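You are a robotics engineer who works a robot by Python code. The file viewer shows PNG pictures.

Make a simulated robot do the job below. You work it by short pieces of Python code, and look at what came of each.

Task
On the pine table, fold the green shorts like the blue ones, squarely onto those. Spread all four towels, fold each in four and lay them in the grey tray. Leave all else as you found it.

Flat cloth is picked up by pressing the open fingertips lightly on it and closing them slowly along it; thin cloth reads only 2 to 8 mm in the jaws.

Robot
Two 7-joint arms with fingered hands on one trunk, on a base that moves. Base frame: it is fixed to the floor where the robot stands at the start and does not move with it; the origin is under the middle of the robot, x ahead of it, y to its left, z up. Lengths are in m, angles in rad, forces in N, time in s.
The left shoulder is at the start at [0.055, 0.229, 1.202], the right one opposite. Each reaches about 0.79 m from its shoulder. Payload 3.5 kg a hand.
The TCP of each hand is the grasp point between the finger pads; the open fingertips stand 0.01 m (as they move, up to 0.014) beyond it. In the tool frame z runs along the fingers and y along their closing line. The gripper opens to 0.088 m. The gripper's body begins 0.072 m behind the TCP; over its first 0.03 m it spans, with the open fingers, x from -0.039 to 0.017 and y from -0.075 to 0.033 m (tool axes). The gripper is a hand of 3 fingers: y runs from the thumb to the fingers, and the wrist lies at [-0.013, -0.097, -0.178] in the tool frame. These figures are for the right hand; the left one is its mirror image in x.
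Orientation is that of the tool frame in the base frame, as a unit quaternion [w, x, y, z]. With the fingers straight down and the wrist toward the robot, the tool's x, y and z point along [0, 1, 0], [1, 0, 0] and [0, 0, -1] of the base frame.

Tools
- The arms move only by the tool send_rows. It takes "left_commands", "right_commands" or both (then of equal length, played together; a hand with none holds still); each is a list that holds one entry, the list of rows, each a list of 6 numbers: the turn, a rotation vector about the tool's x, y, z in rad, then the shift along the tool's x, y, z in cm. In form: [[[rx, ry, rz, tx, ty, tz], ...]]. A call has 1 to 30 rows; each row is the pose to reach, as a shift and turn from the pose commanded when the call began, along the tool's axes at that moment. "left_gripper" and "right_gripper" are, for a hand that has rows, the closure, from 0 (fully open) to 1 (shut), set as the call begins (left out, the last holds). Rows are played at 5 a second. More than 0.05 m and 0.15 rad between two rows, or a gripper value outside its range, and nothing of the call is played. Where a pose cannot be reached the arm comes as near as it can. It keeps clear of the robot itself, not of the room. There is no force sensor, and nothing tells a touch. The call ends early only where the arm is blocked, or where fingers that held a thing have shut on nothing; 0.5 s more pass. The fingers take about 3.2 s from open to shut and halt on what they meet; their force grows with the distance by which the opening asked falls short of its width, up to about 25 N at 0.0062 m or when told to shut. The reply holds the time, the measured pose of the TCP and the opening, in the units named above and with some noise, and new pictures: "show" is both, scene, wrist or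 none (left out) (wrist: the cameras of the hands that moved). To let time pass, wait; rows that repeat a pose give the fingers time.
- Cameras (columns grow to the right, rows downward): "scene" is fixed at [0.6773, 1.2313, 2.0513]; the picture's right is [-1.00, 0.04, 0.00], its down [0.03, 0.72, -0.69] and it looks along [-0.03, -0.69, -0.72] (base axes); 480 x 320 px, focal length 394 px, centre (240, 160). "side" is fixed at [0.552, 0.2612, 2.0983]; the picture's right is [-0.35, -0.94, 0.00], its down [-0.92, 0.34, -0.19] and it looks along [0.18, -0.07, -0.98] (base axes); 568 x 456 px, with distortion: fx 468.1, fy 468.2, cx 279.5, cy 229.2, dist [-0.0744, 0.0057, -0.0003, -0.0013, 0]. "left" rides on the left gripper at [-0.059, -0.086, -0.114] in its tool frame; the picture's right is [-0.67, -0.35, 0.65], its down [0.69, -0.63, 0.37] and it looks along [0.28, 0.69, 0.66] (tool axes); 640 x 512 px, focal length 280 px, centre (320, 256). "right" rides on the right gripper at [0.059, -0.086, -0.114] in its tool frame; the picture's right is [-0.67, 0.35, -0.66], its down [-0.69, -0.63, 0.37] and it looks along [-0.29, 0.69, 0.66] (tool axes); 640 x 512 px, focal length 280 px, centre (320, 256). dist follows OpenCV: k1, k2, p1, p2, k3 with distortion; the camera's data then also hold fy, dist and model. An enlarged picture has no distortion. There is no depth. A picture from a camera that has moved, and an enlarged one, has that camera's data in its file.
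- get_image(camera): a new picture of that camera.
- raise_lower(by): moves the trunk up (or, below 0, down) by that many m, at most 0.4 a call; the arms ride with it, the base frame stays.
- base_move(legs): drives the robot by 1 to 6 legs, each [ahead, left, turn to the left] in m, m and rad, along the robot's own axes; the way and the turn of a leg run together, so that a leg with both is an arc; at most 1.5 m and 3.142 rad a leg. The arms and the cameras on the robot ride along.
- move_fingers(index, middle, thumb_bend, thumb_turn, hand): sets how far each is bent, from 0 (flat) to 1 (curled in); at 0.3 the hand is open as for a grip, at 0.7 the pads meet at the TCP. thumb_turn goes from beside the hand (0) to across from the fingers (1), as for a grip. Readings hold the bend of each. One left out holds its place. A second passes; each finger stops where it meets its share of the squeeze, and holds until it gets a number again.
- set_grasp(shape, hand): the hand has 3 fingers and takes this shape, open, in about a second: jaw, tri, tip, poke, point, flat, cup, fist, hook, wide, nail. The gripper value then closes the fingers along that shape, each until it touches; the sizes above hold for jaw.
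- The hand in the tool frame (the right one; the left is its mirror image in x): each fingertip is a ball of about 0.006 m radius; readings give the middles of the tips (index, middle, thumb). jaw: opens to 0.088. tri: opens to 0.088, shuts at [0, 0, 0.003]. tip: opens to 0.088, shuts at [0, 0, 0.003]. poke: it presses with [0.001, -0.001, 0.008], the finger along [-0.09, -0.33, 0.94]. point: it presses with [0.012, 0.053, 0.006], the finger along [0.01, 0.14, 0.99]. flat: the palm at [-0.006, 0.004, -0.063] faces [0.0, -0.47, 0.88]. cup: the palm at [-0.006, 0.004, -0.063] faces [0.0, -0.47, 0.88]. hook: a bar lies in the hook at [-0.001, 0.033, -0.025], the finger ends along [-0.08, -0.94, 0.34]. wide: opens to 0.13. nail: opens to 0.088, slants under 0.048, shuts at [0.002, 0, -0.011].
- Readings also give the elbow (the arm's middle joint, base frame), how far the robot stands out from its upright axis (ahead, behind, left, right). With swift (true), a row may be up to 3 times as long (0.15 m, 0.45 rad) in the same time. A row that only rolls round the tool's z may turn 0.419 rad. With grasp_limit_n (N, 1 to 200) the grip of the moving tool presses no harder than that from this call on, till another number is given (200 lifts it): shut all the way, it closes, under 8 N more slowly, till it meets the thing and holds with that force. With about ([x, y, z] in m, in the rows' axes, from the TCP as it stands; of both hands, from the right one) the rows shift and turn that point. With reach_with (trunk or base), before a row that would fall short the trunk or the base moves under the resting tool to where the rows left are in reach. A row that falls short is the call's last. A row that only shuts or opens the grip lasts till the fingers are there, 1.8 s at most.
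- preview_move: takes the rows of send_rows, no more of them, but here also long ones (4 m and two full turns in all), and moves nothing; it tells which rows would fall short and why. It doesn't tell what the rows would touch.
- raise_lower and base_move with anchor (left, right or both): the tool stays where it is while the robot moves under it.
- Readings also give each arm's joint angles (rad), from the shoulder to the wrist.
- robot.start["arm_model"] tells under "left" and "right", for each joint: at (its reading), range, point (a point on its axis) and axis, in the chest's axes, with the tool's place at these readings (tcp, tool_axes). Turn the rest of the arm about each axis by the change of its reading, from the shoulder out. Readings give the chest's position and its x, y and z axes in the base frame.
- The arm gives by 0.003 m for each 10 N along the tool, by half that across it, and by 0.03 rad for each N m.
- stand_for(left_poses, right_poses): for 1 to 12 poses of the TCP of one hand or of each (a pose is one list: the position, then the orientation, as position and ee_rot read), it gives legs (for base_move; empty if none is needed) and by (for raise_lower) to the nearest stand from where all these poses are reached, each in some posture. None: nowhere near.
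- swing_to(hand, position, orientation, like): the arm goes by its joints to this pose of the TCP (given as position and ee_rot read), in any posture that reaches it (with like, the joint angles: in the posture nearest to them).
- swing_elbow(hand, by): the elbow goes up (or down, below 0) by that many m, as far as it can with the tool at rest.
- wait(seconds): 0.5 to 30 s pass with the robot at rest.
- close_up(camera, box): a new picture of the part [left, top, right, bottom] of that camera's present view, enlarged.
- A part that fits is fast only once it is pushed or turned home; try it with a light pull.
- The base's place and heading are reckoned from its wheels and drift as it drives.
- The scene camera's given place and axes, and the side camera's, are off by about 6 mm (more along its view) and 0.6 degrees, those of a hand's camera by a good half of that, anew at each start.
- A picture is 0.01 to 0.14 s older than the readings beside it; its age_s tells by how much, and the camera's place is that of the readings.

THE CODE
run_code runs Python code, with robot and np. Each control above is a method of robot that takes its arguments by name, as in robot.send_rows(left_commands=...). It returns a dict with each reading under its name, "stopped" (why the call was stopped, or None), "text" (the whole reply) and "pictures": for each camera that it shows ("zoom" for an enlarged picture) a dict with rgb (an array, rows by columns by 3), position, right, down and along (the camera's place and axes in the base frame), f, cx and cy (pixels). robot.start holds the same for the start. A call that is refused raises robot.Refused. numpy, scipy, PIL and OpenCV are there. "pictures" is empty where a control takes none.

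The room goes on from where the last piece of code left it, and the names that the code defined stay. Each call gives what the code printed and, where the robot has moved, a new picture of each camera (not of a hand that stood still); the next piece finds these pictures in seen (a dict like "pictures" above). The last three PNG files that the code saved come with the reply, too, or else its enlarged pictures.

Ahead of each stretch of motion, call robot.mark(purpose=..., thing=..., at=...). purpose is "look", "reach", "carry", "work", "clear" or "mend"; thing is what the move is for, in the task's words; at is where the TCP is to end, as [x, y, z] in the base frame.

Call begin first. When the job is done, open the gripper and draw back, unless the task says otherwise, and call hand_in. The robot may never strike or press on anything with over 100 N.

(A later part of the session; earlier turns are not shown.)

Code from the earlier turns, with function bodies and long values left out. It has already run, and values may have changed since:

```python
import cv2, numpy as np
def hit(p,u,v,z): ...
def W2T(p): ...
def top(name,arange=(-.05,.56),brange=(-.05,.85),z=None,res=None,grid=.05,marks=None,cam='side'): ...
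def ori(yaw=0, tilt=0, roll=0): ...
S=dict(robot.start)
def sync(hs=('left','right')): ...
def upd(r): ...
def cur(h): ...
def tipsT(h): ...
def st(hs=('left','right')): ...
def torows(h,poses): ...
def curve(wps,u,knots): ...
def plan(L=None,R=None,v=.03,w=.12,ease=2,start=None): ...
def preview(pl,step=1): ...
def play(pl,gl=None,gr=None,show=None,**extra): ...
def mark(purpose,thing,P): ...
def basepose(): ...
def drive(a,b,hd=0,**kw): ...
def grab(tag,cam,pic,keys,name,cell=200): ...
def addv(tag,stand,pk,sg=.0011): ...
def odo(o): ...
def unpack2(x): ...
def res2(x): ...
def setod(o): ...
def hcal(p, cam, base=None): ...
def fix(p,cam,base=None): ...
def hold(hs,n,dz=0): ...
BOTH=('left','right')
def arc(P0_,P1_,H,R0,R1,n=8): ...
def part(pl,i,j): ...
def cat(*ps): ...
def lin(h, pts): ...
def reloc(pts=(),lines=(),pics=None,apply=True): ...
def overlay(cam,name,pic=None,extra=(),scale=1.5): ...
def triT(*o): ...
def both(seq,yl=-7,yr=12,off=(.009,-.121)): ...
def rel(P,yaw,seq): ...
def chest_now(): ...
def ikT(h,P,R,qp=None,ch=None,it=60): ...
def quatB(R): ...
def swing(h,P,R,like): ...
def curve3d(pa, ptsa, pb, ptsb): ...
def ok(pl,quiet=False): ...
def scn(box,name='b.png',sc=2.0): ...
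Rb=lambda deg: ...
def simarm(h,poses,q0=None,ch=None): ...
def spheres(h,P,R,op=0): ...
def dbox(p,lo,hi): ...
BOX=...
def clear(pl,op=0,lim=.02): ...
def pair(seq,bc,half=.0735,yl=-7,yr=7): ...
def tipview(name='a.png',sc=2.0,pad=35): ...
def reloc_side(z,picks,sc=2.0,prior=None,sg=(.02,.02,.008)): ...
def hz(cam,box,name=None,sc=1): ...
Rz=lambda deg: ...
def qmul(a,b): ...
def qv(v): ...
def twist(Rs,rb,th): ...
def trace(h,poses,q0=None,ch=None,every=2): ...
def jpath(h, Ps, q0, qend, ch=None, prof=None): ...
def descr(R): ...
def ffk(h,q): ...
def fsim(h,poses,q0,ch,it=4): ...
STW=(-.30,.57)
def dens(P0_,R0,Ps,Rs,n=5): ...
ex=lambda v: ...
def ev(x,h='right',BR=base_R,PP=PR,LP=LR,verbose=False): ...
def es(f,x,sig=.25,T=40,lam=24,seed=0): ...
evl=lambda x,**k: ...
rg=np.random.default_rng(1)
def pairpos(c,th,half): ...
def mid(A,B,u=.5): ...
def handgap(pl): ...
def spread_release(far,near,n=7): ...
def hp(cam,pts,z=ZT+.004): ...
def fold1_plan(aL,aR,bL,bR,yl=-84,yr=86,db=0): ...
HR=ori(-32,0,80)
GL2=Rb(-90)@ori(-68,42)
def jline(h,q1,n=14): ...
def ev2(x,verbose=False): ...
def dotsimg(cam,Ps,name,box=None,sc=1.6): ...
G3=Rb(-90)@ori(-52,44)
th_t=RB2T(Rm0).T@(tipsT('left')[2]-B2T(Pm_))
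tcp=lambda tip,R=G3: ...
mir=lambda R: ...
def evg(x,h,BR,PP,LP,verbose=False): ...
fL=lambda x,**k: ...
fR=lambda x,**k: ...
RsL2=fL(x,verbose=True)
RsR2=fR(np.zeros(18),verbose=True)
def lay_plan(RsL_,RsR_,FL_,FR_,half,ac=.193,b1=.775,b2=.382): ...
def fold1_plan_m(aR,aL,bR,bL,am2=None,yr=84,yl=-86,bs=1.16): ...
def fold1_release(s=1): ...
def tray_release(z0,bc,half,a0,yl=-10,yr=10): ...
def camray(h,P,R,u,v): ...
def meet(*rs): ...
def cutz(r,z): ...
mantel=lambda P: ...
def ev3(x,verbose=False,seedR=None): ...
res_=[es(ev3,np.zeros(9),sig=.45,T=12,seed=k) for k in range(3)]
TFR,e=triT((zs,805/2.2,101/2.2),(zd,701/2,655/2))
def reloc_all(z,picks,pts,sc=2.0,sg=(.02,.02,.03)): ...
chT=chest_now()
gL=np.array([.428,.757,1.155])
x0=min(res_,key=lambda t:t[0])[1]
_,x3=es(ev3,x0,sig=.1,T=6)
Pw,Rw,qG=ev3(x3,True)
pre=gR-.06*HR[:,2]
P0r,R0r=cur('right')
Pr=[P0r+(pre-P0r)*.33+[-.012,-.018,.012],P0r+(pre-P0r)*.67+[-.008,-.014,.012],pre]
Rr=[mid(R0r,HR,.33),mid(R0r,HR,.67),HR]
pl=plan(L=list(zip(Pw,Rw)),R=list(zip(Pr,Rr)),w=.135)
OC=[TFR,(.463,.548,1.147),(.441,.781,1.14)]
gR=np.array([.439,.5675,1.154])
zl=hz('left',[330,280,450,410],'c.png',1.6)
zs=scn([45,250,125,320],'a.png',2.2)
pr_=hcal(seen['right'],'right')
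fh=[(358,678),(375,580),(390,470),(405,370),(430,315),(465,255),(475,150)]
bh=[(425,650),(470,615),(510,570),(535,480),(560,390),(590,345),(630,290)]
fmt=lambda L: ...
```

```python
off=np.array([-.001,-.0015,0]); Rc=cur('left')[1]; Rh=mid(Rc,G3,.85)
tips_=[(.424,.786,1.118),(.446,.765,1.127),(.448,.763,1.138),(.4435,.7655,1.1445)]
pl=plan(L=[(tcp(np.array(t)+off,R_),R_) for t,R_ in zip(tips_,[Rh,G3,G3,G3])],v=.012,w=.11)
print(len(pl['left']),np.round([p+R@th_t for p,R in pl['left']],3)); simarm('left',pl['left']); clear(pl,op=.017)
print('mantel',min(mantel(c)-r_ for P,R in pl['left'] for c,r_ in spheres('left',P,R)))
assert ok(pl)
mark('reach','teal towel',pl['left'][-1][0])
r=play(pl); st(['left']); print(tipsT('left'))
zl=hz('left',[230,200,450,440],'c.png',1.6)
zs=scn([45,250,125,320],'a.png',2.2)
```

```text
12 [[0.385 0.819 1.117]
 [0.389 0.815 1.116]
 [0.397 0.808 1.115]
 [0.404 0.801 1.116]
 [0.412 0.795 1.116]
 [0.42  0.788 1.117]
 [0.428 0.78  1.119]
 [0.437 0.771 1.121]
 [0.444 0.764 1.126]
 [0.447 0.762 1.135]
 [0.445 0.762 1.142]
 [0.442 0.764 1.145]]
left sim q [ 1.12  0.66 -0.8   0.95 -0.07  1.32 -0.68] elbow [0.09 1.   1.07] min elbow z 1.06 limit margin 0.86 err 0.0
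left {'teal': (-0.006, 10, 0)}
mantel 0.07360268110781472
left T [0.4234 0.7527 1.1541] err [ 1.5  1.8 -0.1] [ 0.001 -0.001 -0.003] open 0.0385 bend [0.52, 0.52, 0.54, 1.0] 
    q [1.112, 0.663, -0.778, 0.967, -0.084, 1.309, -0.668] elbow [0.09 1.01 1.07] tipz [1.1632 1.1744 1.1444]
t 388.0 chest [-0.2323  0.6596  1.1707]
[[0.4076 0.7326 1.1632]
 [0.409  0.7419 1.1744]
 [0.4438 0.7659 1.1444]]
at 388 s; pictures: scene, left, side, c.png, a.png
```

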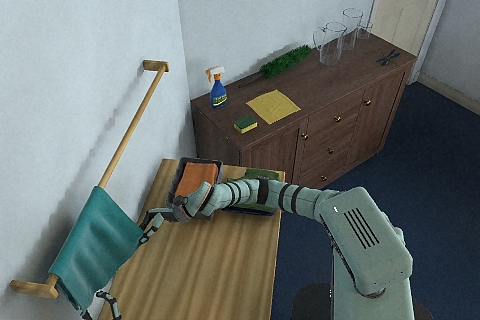

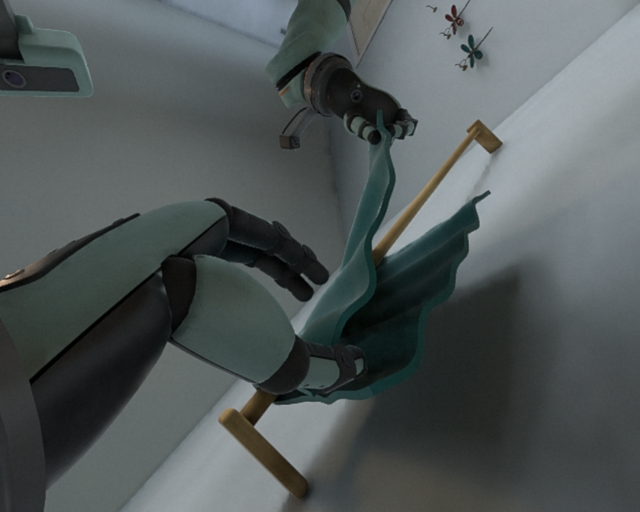

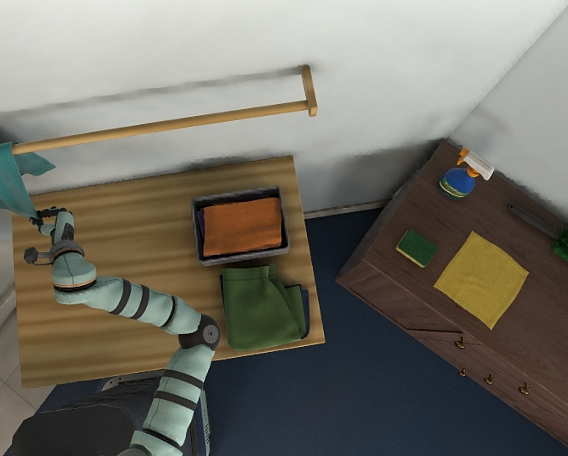

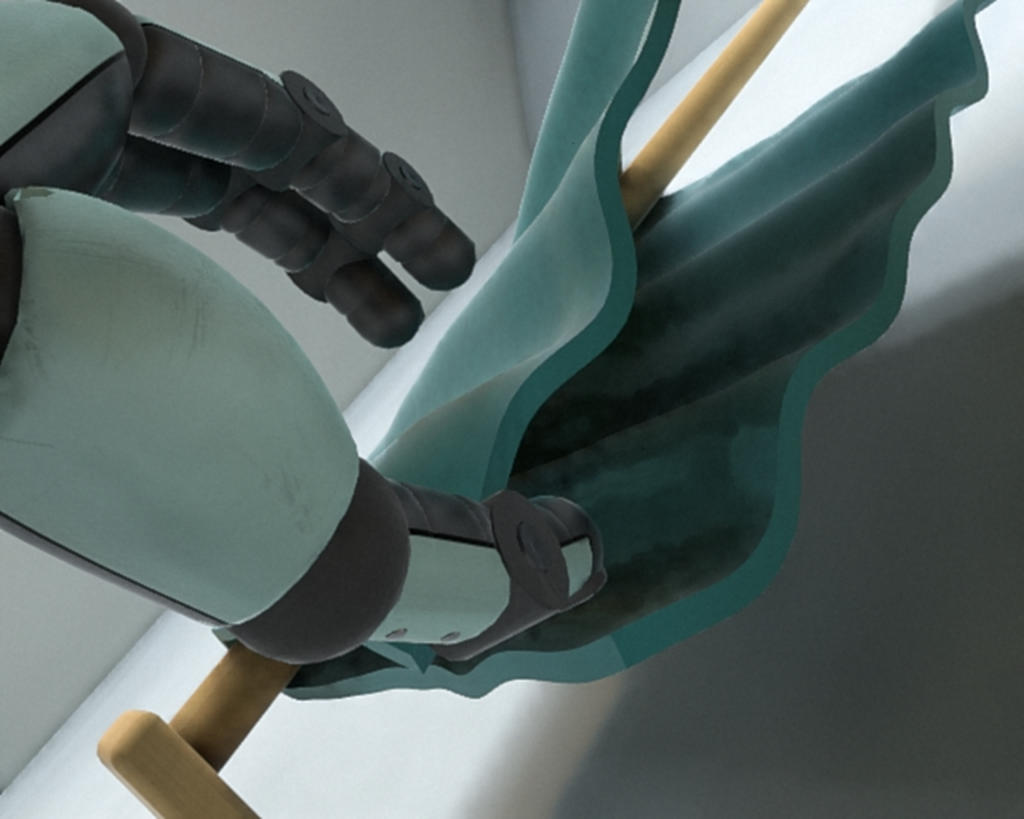

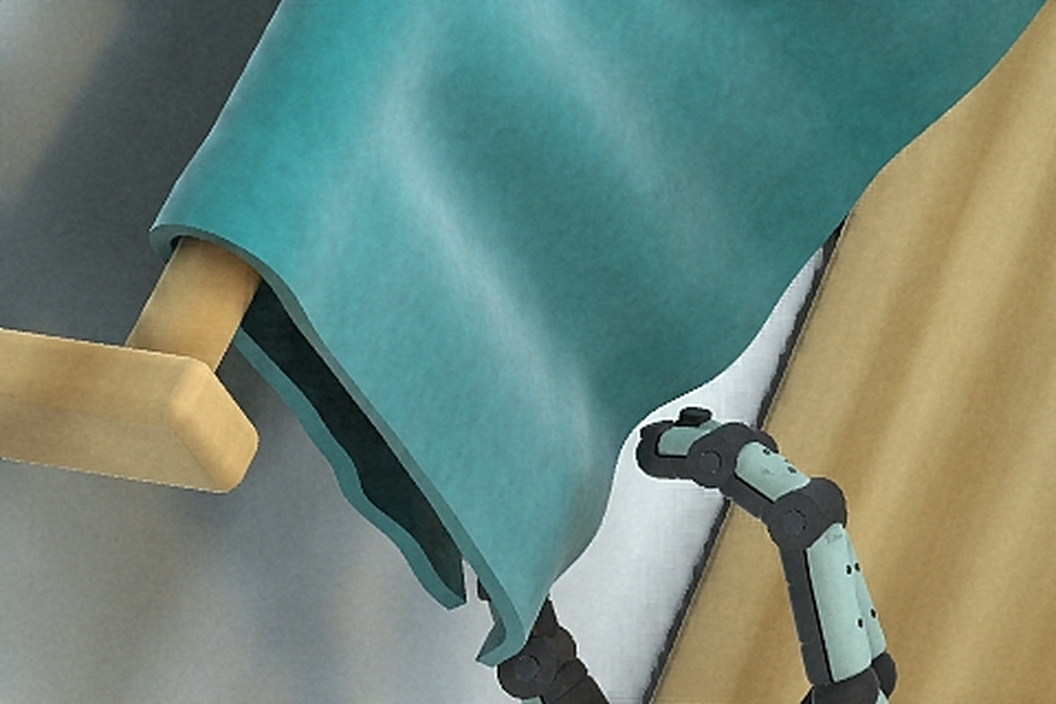

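```python
d=np.array([.002,.004,.004])
mark('reach','teal towel',cur('left')[0]+d)
pl={'left':lin('left',[(d*k,None) for k in (0,.1,.3,.55,.8,1,1)])}
r=play(pl,gl=1,grasp_limit_n=10); st()
zl=hz('left',[230,200,450,440],'c.png',1.6)
zs=scn([45,250,125,320],'a.png',2.2); hz('right',[0,220,330,480],'b.png',1.5)
print(np.linalg.norm(cur('left')[0]-cur('right')[0]))
```

```text
left T [0.4253 0.7565 1.1573] err [ 1.3  1.6 -0.9] [ 0.001 -0.001 -0.003] open 0.0 bend [0.68, 0.71, 0.32, 1.0] 
    q [1.119, 0.668, -0.778, 0.956, -0.086, 1.316, -0.66] elbow [0.09 1.01 1.07] tipz [1.157  1.1686 1.1575]
right T [0.3636 0.5754 1.1677] err [ 0.6  1.4 -0.3] [-0.001  0.     0.001] open 0.0 bend [0.7, 0.71, 0.7, 1.0] 
    q [1.084, 0.672, -0.415, 1.888, 1.086, -1.524, 2.571] elbow [0.07 0.29 1.07] tipz [1.1696 1.1575 1.1678]
t 391.3 chest [-0.2322  0.6596  1.1707]
0.19113281217928046
at 391 s; pictures: scene, left, side, c.png, a.png, b.png
```

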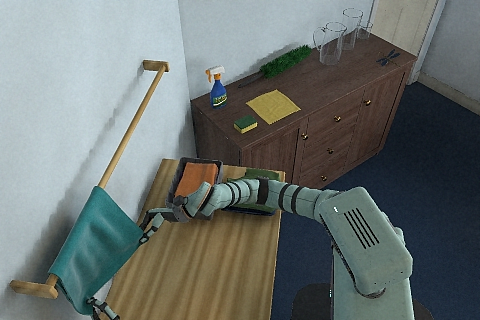

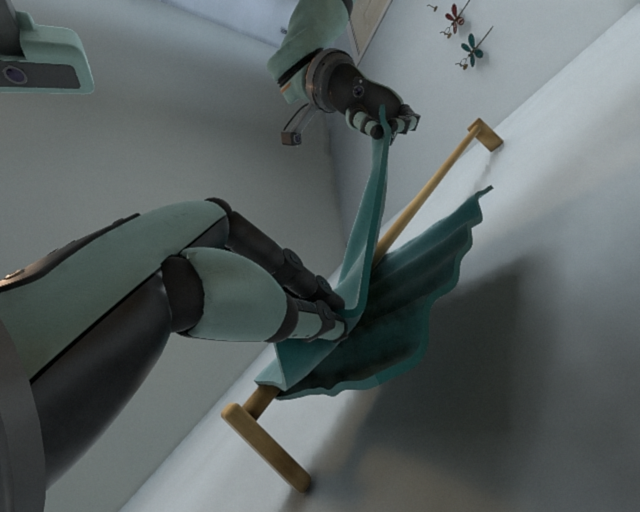

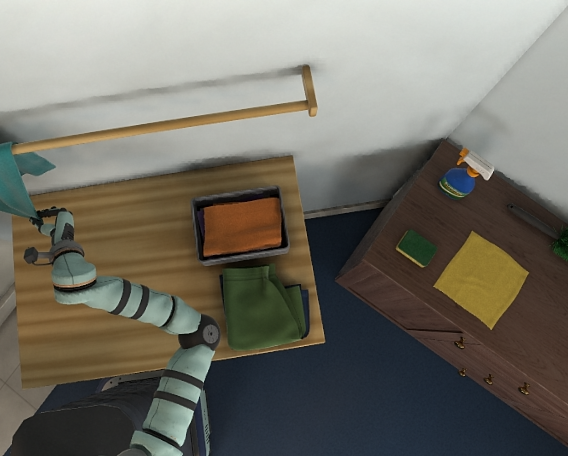

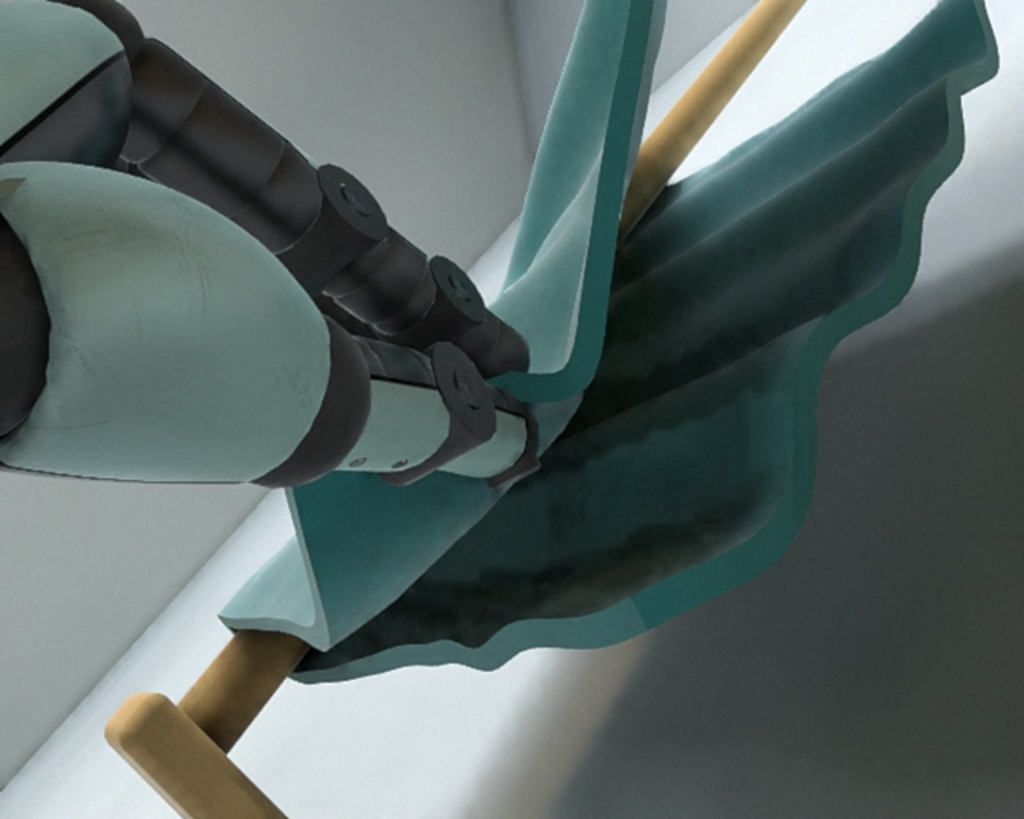

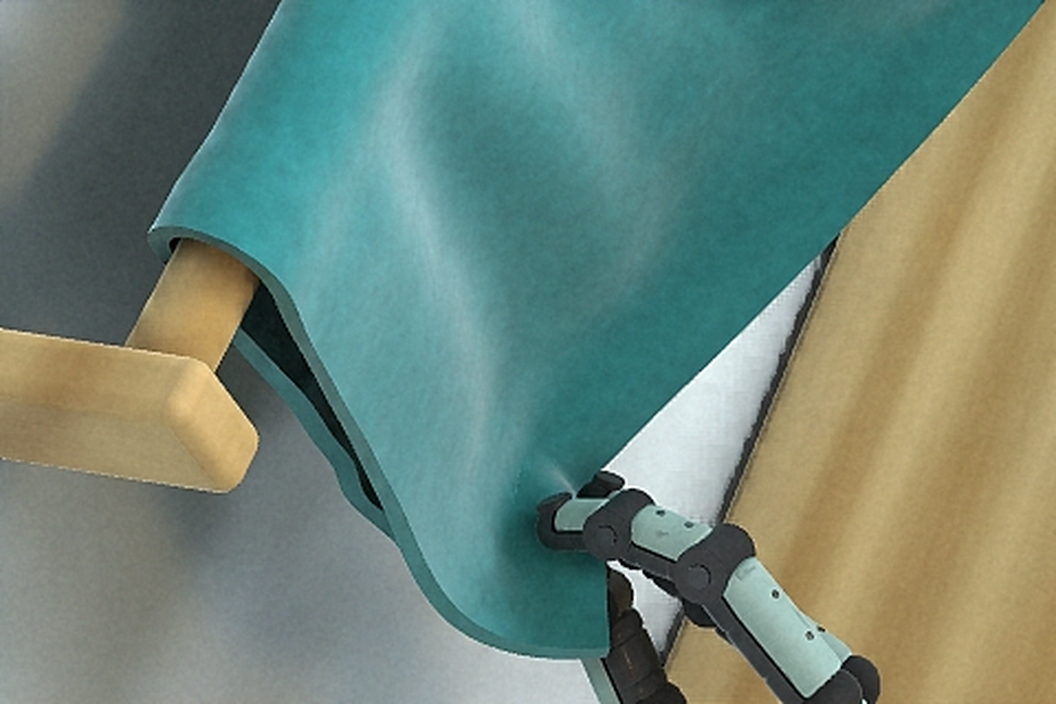

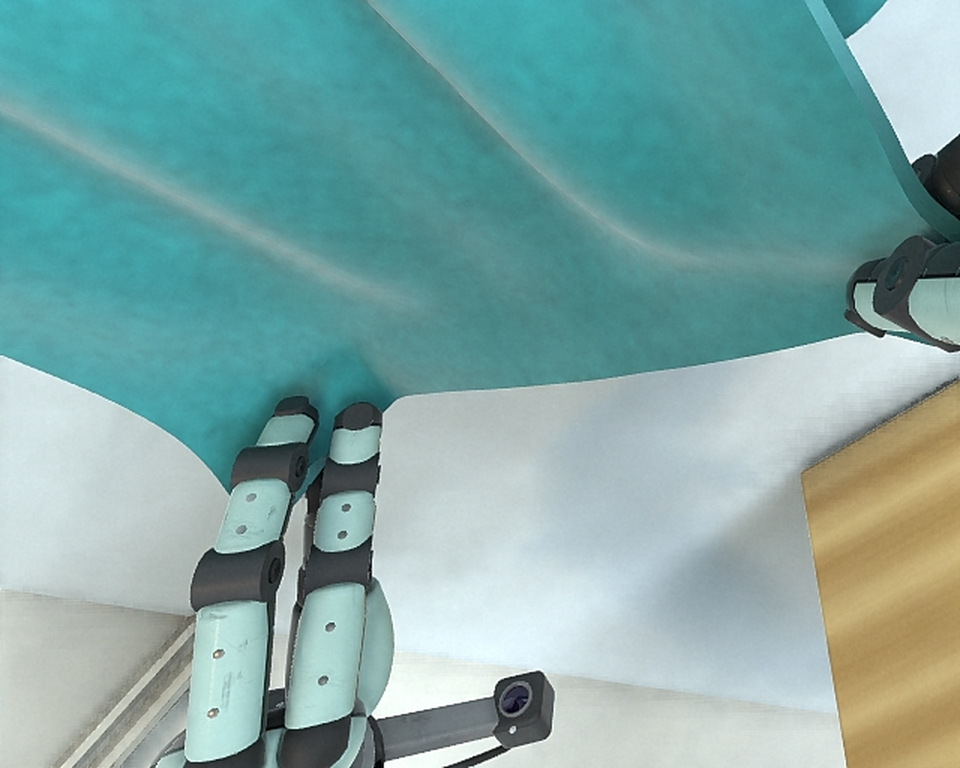

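```python
b0=basepose(); dB=np.array([STW[0]-b0[0],STW[1]-b0[1],0]); chN=chest_now()
PL2=[(.335,.764,1.195),(.24,.763,1.285),(.16,.761,1.375)]; PR2=[(.315,.574,1.20),(.24,.572,1.285),(.16,.570,1.375)]
BL2=RsL2[:6]+[ori(-10,19)]; BR2=RsR2[:6]+[ori(0,-22)]
fL(np.zeros(18),verbose=True); _,x=es(fL,np.zeros(18),sig=.18,T=30); RsL3=fL(x,verbose=True)
RsR3=fR(np.zeros(18),verbose=True)
pl=plan(L=list(zip(PL2,RsL3[:3])),R=list(zip(PR2,RsR3[:3])),v=.025,w=.11)
print(len(pl['left']),np.round([np.linalg.norm(a[0]-b[0]) for a,b in zip(pl['left'],pl['right'])],3))
for k in range(5):
    D=ex(rg.normal(0,.025,3)); Q,E,EL=fsim('left',[(p,D@r) for p,r in pl['left']],S['left_joint angles'],chN); print(np.round(Q[-1],2),round(E.max(),4),EL[:,2].min(),mantel(EL).min())
clear(pl); print(handgap(pl),ok(pl))
```

```text
[0.335 0.764 1.195] [ 0.72  0.83 -0.39  1.94  0.6   0.06 -0.37] [0.01 1.08 1.02] ('z', array([ 0.92, -0.39,  0.02]), 'y', array([-0.28, -0.6 ,  0.75]))
[0.24  0.763 1.285] [ 0.93  0.85 -0.07  2.34  1.09 -1.12  0.45] [0.04 1.08 1.07] ('z', array([ 0.83, -0.37, -0.41]), 'y', array([ 0.13, -0.59,  0.8 ]))
[0.16  0.761 1.375] [ 1.48  1.14 -0.16  2.3   1.65 -1.61  1.12] [0.05 1.09 1.23] ('z', array([ 0.7 , -0.33, -0.63]), 'y', array([ 0.4 , -0.55,  0.73]))
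[0.092 0.735 1.33 ] [ 1.55  1.36 -0.28  2.27  1.98 -1.78  1.3 ] [-0.07  1.05  1.26] ('z', array([ 0.53, -0.12, -0.84]), 'y', array([ 0.71, -0.48,  0.51]))
[0.097 0.775 1.25 ] [ 1.68  1.43 -0.63  2.24  2.23 -2.04  1.54] [-0.08  1.05  1.28] ('z', array([ 0.2 ,  0.13, -0.97]), 'y', array([ 0.93, -0.32,  0.15]))
[0.097 0.56  1.045] [ 1.66  0.64 -1.19  2.19  1.7  -2.07  2.22] [0.06 0.87 1.21] ('z', array([ 0.05,  0.07, -1.  ]), 'y', array([ 0.96, -0.29,  0.03]))
[0.097 0.382 0.889] [ 1.5  -0.05 -1.57  1.57  1.   -1.99  2.52] [0.03 0.69 1.09] ('z', array([ 0.32, -0.06, -0.95]), 'y', array([ 0.93, -0.16,  0.33]))
cost 1.8004262049559359 margin [1.25 0.35 1.   0.3  0.63 0.77 0.48] err 0.00014106769568485834 9.65567532584577e-05 1.0094983242053872
[0.335 0.764 1.195] [ 0.93  1.1  -0.68  1.82  0.41  0.41 -0.17] [0.02 1.12 1.1 ] ('z', array([ 0.84, -0.55,  0.  ]), 'y', array([-0.42, -0.64,  0.64]))
[0.24  0.763 1.285] [ 1.09  1.43 -0.51  2.24  0.97 -0.24  0.31] [-0.02  1.16  1.2 ] ('z', array([ 0.8 , -0.49, -0.35]), 'y', array([-0.11, -0.69,  0.72]))
[0.16  0.761 1.375] [ 1.6   1.55 -0.51  2.3   1.57 -0.9   0.77] [-0.04  1.15  1.28] ('z', array([ 0.73, -0.37, -0.58]), 'y', array([ 0.23, -0.66,  0.72]))
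[0.092 0.735 1.33 ] [ 1.79  1.62 -0.66  2.26  1.97 -1.34  1.  ] [-0.13  1.07  1.3 ] ('z', array([ 0.53, -0.13, -0.84]), 'y', array([ 0.65, -0.57,  0.5 ]))
[0.097 0.775 1.25 ] [ 1.89  1.54 -0.91  2.22  2.22 -1.77  1.3 ] [-0.11  1.05  1.31] ('z', array([ 0.17,  0.12, -0.98]), 'y', array([ 0.91, -0.4 ,  0.11]))
[0.097 0.56  1.045] [ 1.82  0.71 -1.34  2.18  1.68 -1.79  2.1 ] [0.05 0.87 1.26] ('z', array([ 0.02,  0.08, -1.  ]), 'y', array([ 0.94, -0.34, -0.01]))
[0.097 0.382 0.889] [ 1.66 -0.06 -1.68  1.57  1.1  -1.89  2.62] [0.03 0.67 1.13] ('z', array([ 0.32, -0.06, -0.95]), 'y', array([ 0.93, -0.16,  0.33]))
cost 1.5590714409764446 margin [1.07 0.34 0.88 0.33 0.65 0.96 0.38] err 0.00011092862043923545 8.4308687901276e-05 1.0657704896365383
[0.315 0.574 1.2  ] [ 1.07  0.78 -0.35  2.    1.26 -1.45  2.32] [0.06 0.26 1.08] ('z', array([ 0.29,  0.88, -0.37]), 'y', array([ 0.93, -0.36, -0.12]))
[0.24  0.572 1.285] [ 1.19  0.92 -0.24  2.14  1.53 -1.5   2.22] [0.05 0.23 1.14] ('z', array([ 0.2 ,  0.89, -0.42]), 'y', array([ 0.98, -0.19,  0.08]))
[0.16  0.57  1.375] [ 1.42  1.06 -0.16  2.2   1.76 -1.58  2.2 ] [0.04 0.22 1.21] ('z', array([ 0.22,  0.86, -0.46]), 'y', array([ 0.95, -0.08,  0.29]))
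[0.235 0.62  1.33 ] [ 1.59  0.62 -0.51  1.73  1.35 -1.51  1.94] [0.06 0.27 1.2 ] ('z', array([ 0.2 ,  0.78, -0.59]), 'y', array([ 0.96, -0.03,  0.29]))
[0.289 0.775 1.25 ] [ 1.75  0.2  -0.74  1.17  1.05 -1.26  1.73] [0.06 0.41 1.21] ('z', array([ 0.21,  0.67, -0.71]), 'y', array([0.95, 0.03, 0.31]))
[0.289 0.56  1.045] [ 1.27  0.66 -0.82  1.68  1.22 -1.42  1.52] [0.04 0.23 1.11] ('z', array([ 0.1 ,  0.35, -0.93]), 'y', array([0.98, 0.14, 0.15]))
[0.289 0.382 0.889] [ 1.2   0.74 -0.96  1.26  1.6  -1.66  1.2 ] [0.03 0.21 1.09] ('z', array([-0.37,  0.  , -0.93]), 'y', array([ 0.93,  0.  , -0.37]))
cost 0.8581420131760433 margin [1.22 0.6  1.6  0.46 1.11 1.2  0.48] err 0.0002937484218051549 6.381219044029455e-05 1.0703047629229794
17 [0.191 0.191 0.191 0.191 0.191 0.191 0.191 0.191 0.191 0.191 0.191 0.191
 0.191 0.191 0.191 0.191 0.191]
[ 1.59  1.52 -0.47  2.31  1.55 -0.97  0.8 ] 0.0001 1.0650796564630847 0.17851873683385003
[ 1.56  1.54 -0.47  2.31  1.54 -0.88  0.76] 0.0002 1.065112067967027 0.17876889006476482
[ 1.65  1.59 -0.59  2.29  1.6  -0.82  0.72] 0.0001 1.067811387227083 0.17831509932188547
[ 1.55  1.54 -0.46  2.3   1.56 -0.89  0.78] 0.0001 1.0620771848015444 0.1787325251252208
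[ 1.75  1.63 -0.71  2.28  1.63 -0.74  0.67] 0.0002 1.070496375572717 0.1781752588991189
left {'teal': (-0.008, 0, 1)}
right {}
0.151 True
at 391 s; pictures: scene, side
```

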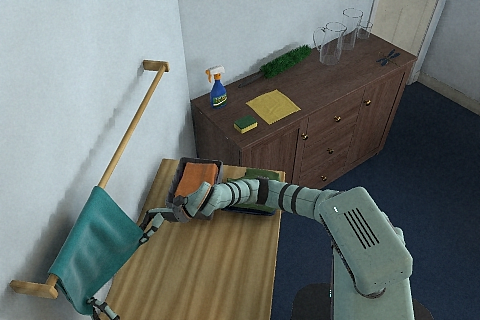

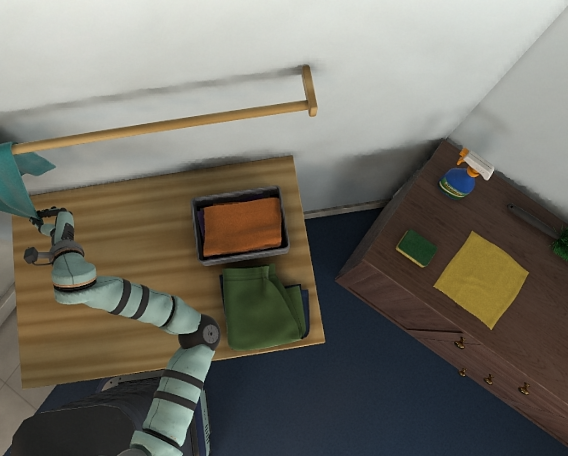

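```python
mark('carry','teal towel',(.16,.665,1.375))
r=play(pl,grasp_limit_n=10); st()
```

```text
left T [0.1599 0.7639 1.3744] err [-0.1  2.9 -0.6] [ 0.    -0.002 -0.002] open 0.0 bend [0.68, 0.71, 0.32, 1.0] 
    q [1.597, 1.557, -0.504, 2.302, 1.58, -0.89, 0.766] elbow [-0.05  1.15  1.28] tipz [1.3729 1.3778 1.3684]
right T [0.1604 0.5722 1.3747] err [ 0.4  2.2 -0.3] [ 0.001 -0.001  0.   ] open 0.0 bend [0.7, 0.71, 0.7, 1.0] 
    q [1.428, 1.072, -0.175, 2.204, 1.751, -1.56, 2.203] elbow [0.04 0.22 1.22] tipz [1.3767 1.3651 1.3701]
t 395.8 chest [-0.2341  0.6596  1.1716]
at 396 s; pictures: scene, right, left, side
```

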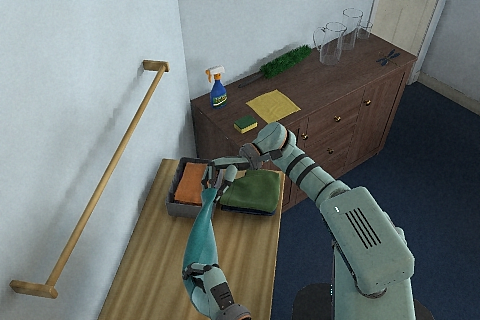

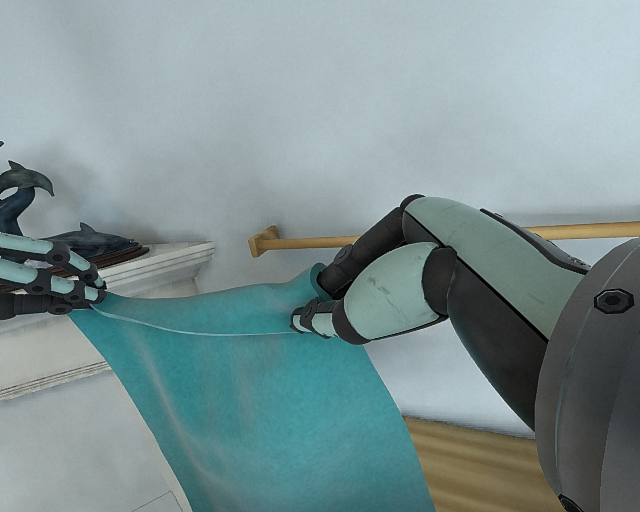

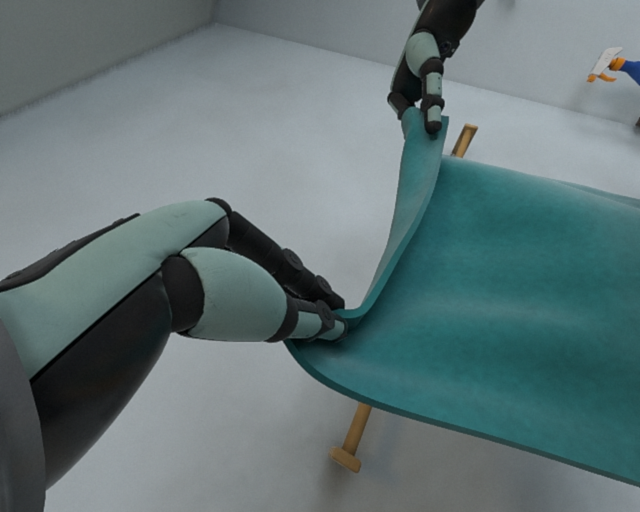

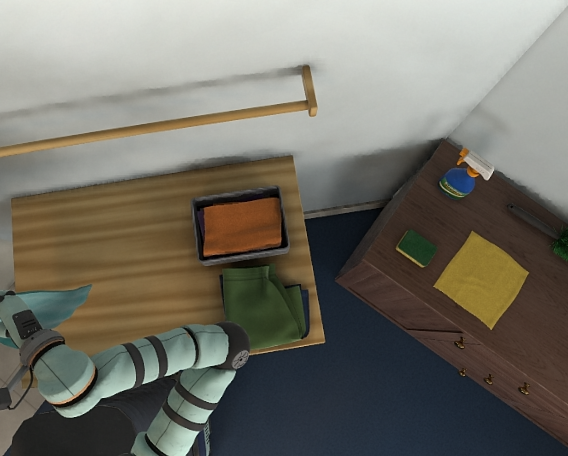

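```python
mark('carry','teal towel',(.10,.59,1.375))
drive(*STW); st()
z=tipview('a.png',pad=45); overlay('right','b.png')
BOX.pop('teal',None)
pl=lay_plan(RsL3,RsR3,ori(-10,19),ori(0,-22),.096,ac=.19,b1=.778,b2=.385)
print(len(pl['left']),np.round([np.linalg.norm(a[0]-b[0]) for a,b in zip(pl['left'],pl['right'])],3))
simarm('left',pl['left']); simarm('right',pl['right']); clear(pl,lim=.04); print(handgap(pl),ok(pl))
```

```text
base [-0.3014  0.5716  0.0034]
left T [0.0977 0.6858 1.3749] err [0. 0. 0.] [0. 0. 0.] open 0.0 bend [0.68, 0.71, 0.32, 1.0] 
    q [1.597, 1.555, -0.506, 2.299, 1.578, -0.89, 0.764] elbow [-0.12  1.07  1.28] tipz [1.3734 1.3783 1.3689]
right T [0.103  0.4938 1.3752] err [0. 0. 0.] [0. 0. 0.] open 0.0 bend [0.7, 0.71, 0.7, 1.0] 
    q [1.426, 1.07, -0.175, 2.201, 1.751, -1.559, 2.197] elbow [-0.01  0.14  1.21] tipz [1.3772 1.3656 1.3706]
t 398.0 chest [-0.2943  0.5717  1.1717]
29 [0.191 0.191 0.192 0.192 0.192 0.192 0.192 0.192 0.191 0.189 0.19  0.192
 0.192 0.192 0.192 0.192 0.192 0.192 0.192 0.192 0.192 0.192 0.192 0.192
 0.192 0.192 0.192 0.192 0.192]
left sim q [ 1.63 -0.05 -1.67  1.59  1.08 -1.91  2.62] elbow [0.03 0.68 1.13] min elbow z 1.13 limit margin 0.12 err 0.0
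right sim q [ 1.19  0.72 -0.94  1.25  1.58 -1.68  1.21] elbow [0.02 0.21 1.09] min elbow z 1.09 limit margin 0.34 err 0.0
left {'table': (0.012, 28, 0)}
right {'table': (0.014, 28, 5)}
0.031 True
at 400 s; pictures: scene, right, left, side, a.png, b.png
```

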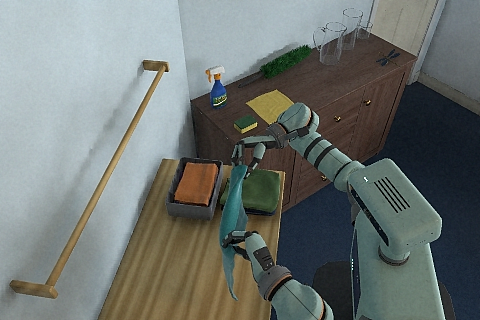

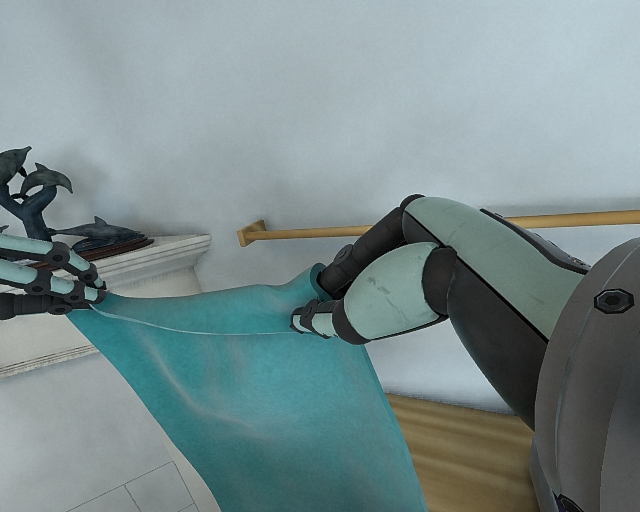

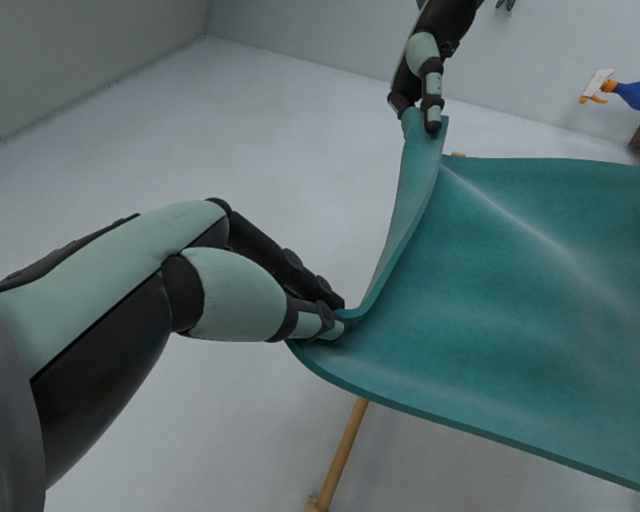

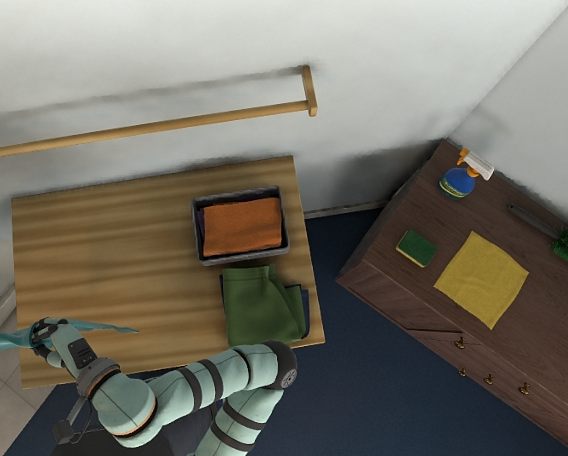

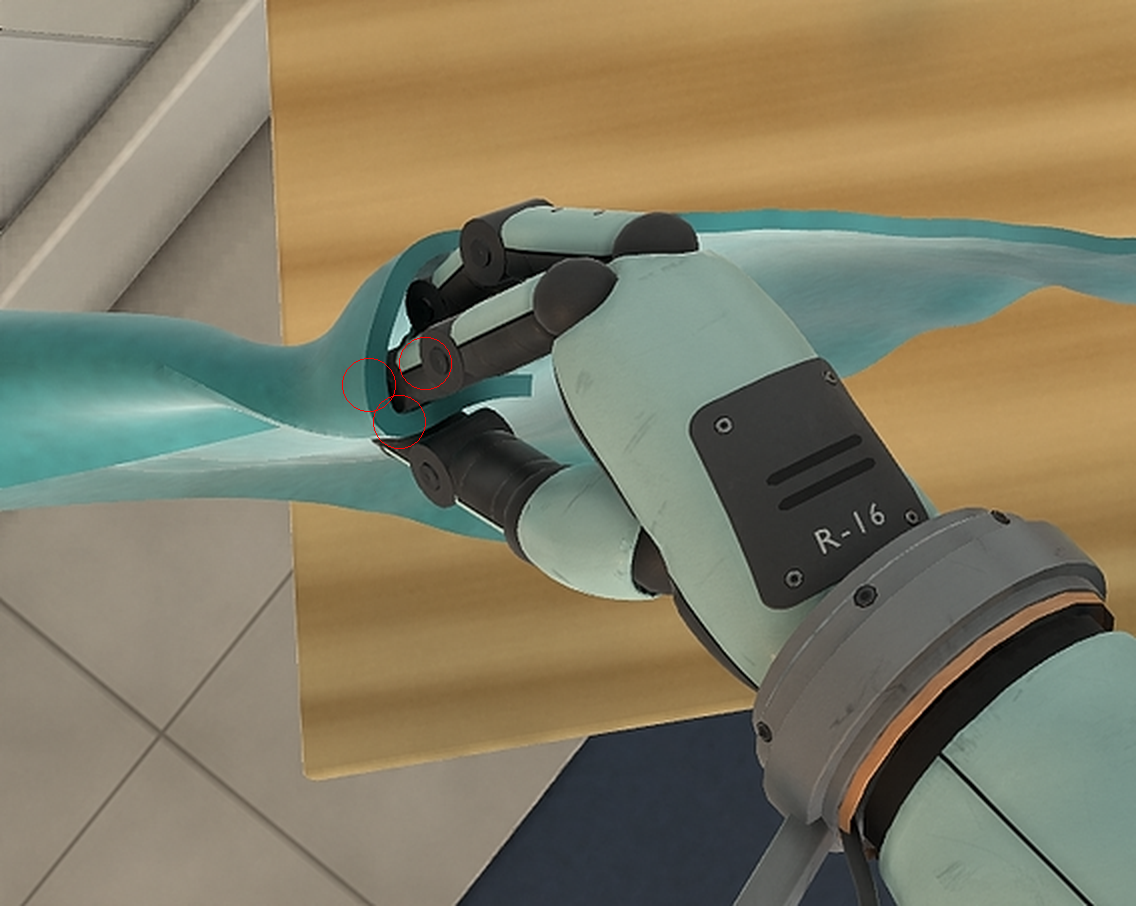

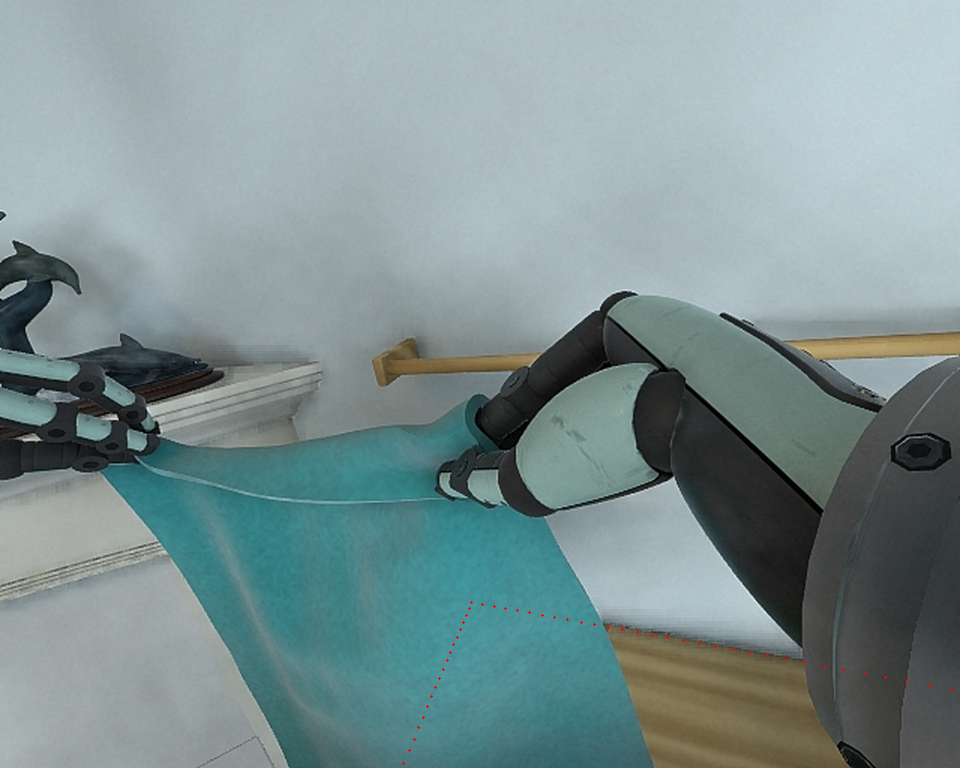

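```python
mark('work','teal towel (spread)',(.19,.385,.889))
r=play(pl); st()
top('a.png',(-.02,.42),(.28,.84)); scn([150,170,300,320],'b.png',2)
```

```text
left T [0.0946 0.3853 0.8887] err [ 0.6  0.3 -0.3] [ 0.003 -0.    -0.   ] open 0.0 bend [0.66, 0.71, 0.32, 1.0] 
    q [1.609, -0.049, -1.651, 1.595, 1.079, -1.943, 2.615] elbow [0.03 0.68 1.12] tipz [0.8863 0.8853 0.883 ]
right T [0.2863 0.3853 0.8892] err [0.3 0.3 0.2] [0.    0.002 0.001] open 0.0 bend [0.7, 0.71, 0.7, 1.0] 
    q [1.182, 0.731, -0.927, 1.286, 1.581, -1.695, 1.229] elbow [0.02 0.21 1.09] tipz [0.8857 0.8847 0.8886]
t 406.7 chest [-0.2919  0.5716  1.1717]
at 407 s; pictures: scene, right, left, side, a.png, b.png
```

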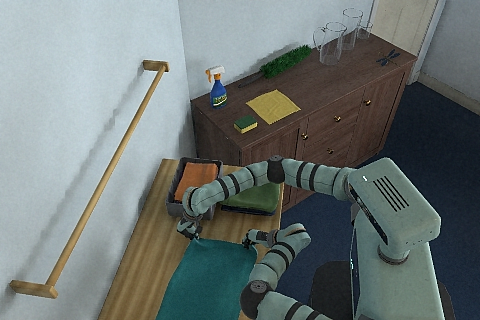

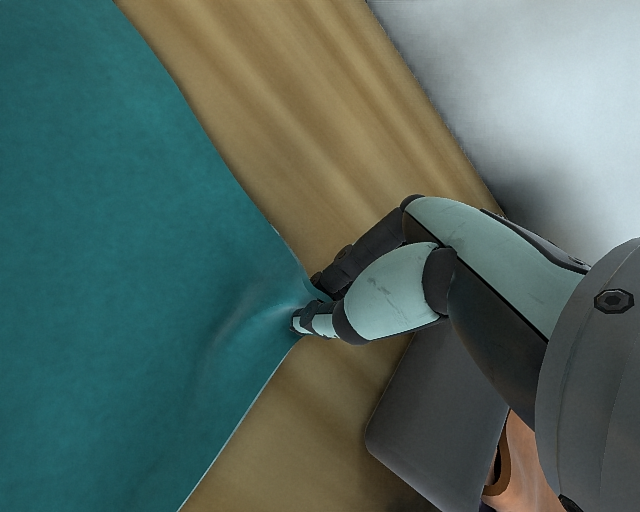

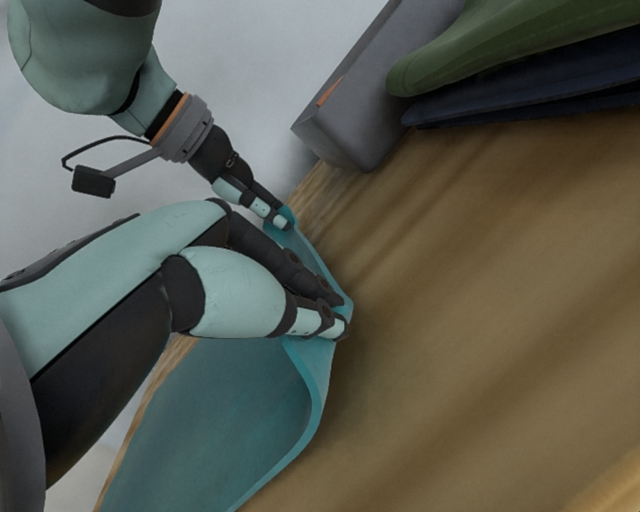

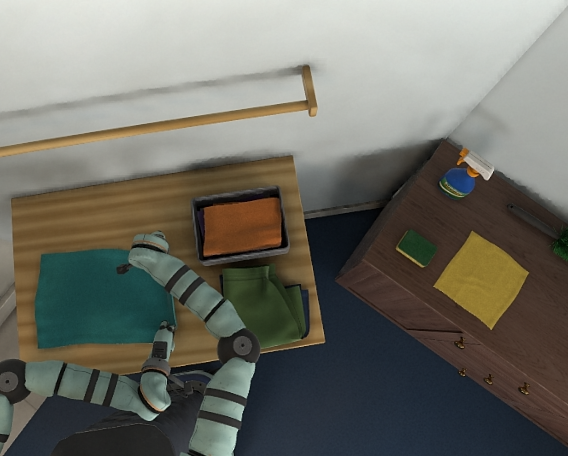

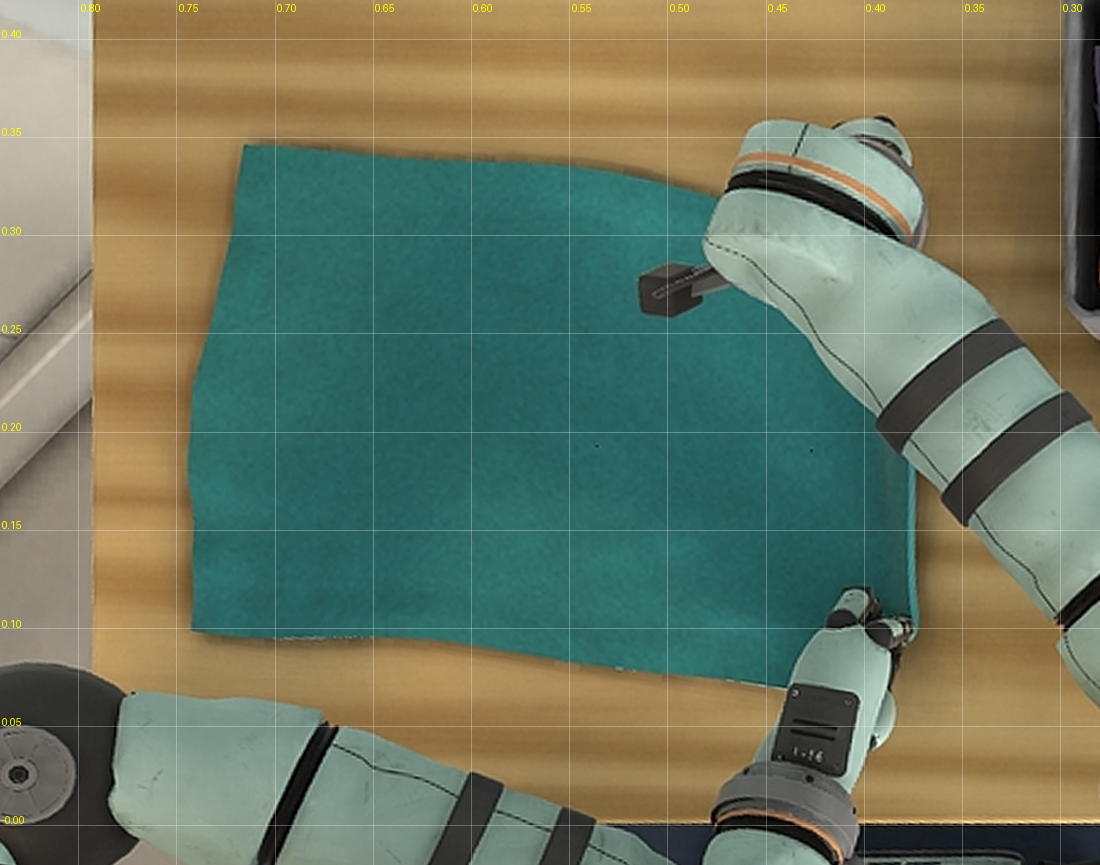

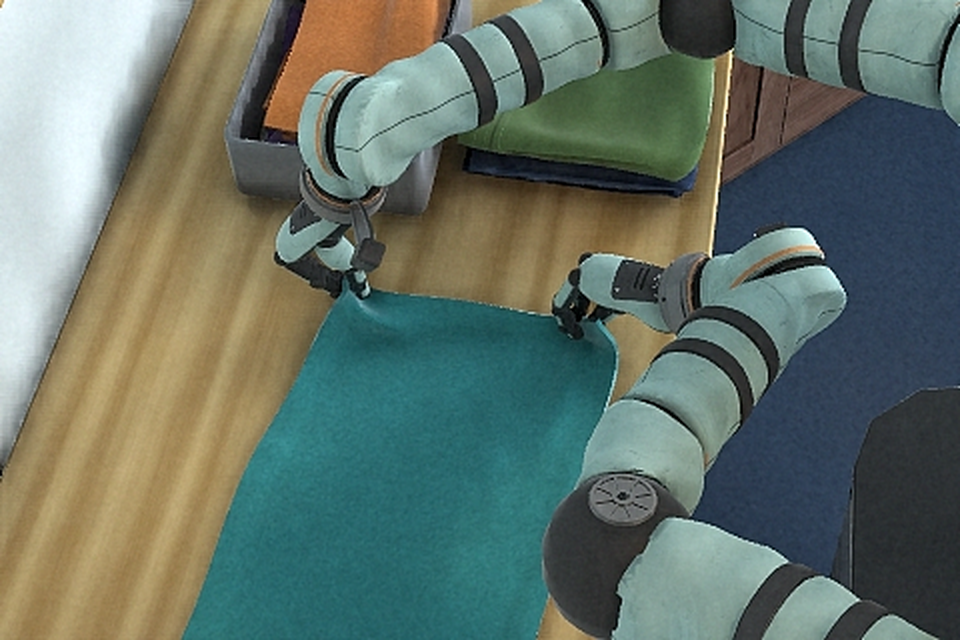

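```python
p1=spread_release('right','left'); s0={h:p1[h][-1] for h in BOTH}
p2=plan(R=[((.322,.403,.945),ori(15,-15)),((.316,.495,.955),ori(66,-3)),((.31,.536,.925),ori(80))],L=[((.064,.403,.945),ori(-28,13)),((.093,.51,.955),ori(-76,2)),((.107,.555,.925),ori(-89))],start=s0,ease=1,w=.13)
pl=cat(p1,p2)
simarm('right',pl['right']); simarm('left',pl['left']); print(len(pl['left']),handgap(pl)); clear(pl,op=.022,lim=.03)
assert ok(pl)
mark('reach','teal towel (first fold)',(.21,.545,.925))
r=play(pl,gl=.5,gr=.5); st()
top('a.png',(-.02,.42),(.28,.84)); zs=scn([140,220,290,320],'b.png',2); z=tipview('c.png',pad=25)
```

```text
right sim q [ 1.26  0.38 -0.67  0.89  1.86 -1.52 -0.44] elbow [0.05 0.31 1.08] min elbow z 1.08 limit margin 0.78 err 0.0
left sim q [ 1.69  0.79 -1.7   1.88  1.9  -0.6  -0.1 ] elbow [0.05 0.91 1.22] min elbow z 1.12 limit margin 0.31 err 0.0
20 0.102
right {'table': (0.006, 1, 5)}
left {'table': (0.005, 0, 0)}
left T [0.1083 0.5563 0.9243] err [ 1.3  1.3 -0.7] [-0.006  0.004 -0.   ] open 0.0435 bend [0.5, 0.5, 0.51, 1.0] 
    q [1.52, 0.791, -1.489, 1.888, 1.826, -0.796, -0.007] elbow [0.05 0.92 1.18] tipz [0.9212 0.921  0.9212]
right T [0.3113 0.5364 0.925 ] err [1.3 0.4 0. ] [-0.006  0.    -0.001] open 0.0431 bend [0.5, 0.5, 0.5, 1.0] 
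    q [1.257, 0.389, -0.663, 0.909, 1.854, -1.529, -0.421] elbow [0.05 0.31 1.08] tipz [0.922  0.92   0.9226]
t 412.8 chest [-0.2916  0.5732  1.172 ]
at 413 s; pictures: scene, right, left, side, a.png, b.png, c.png
```

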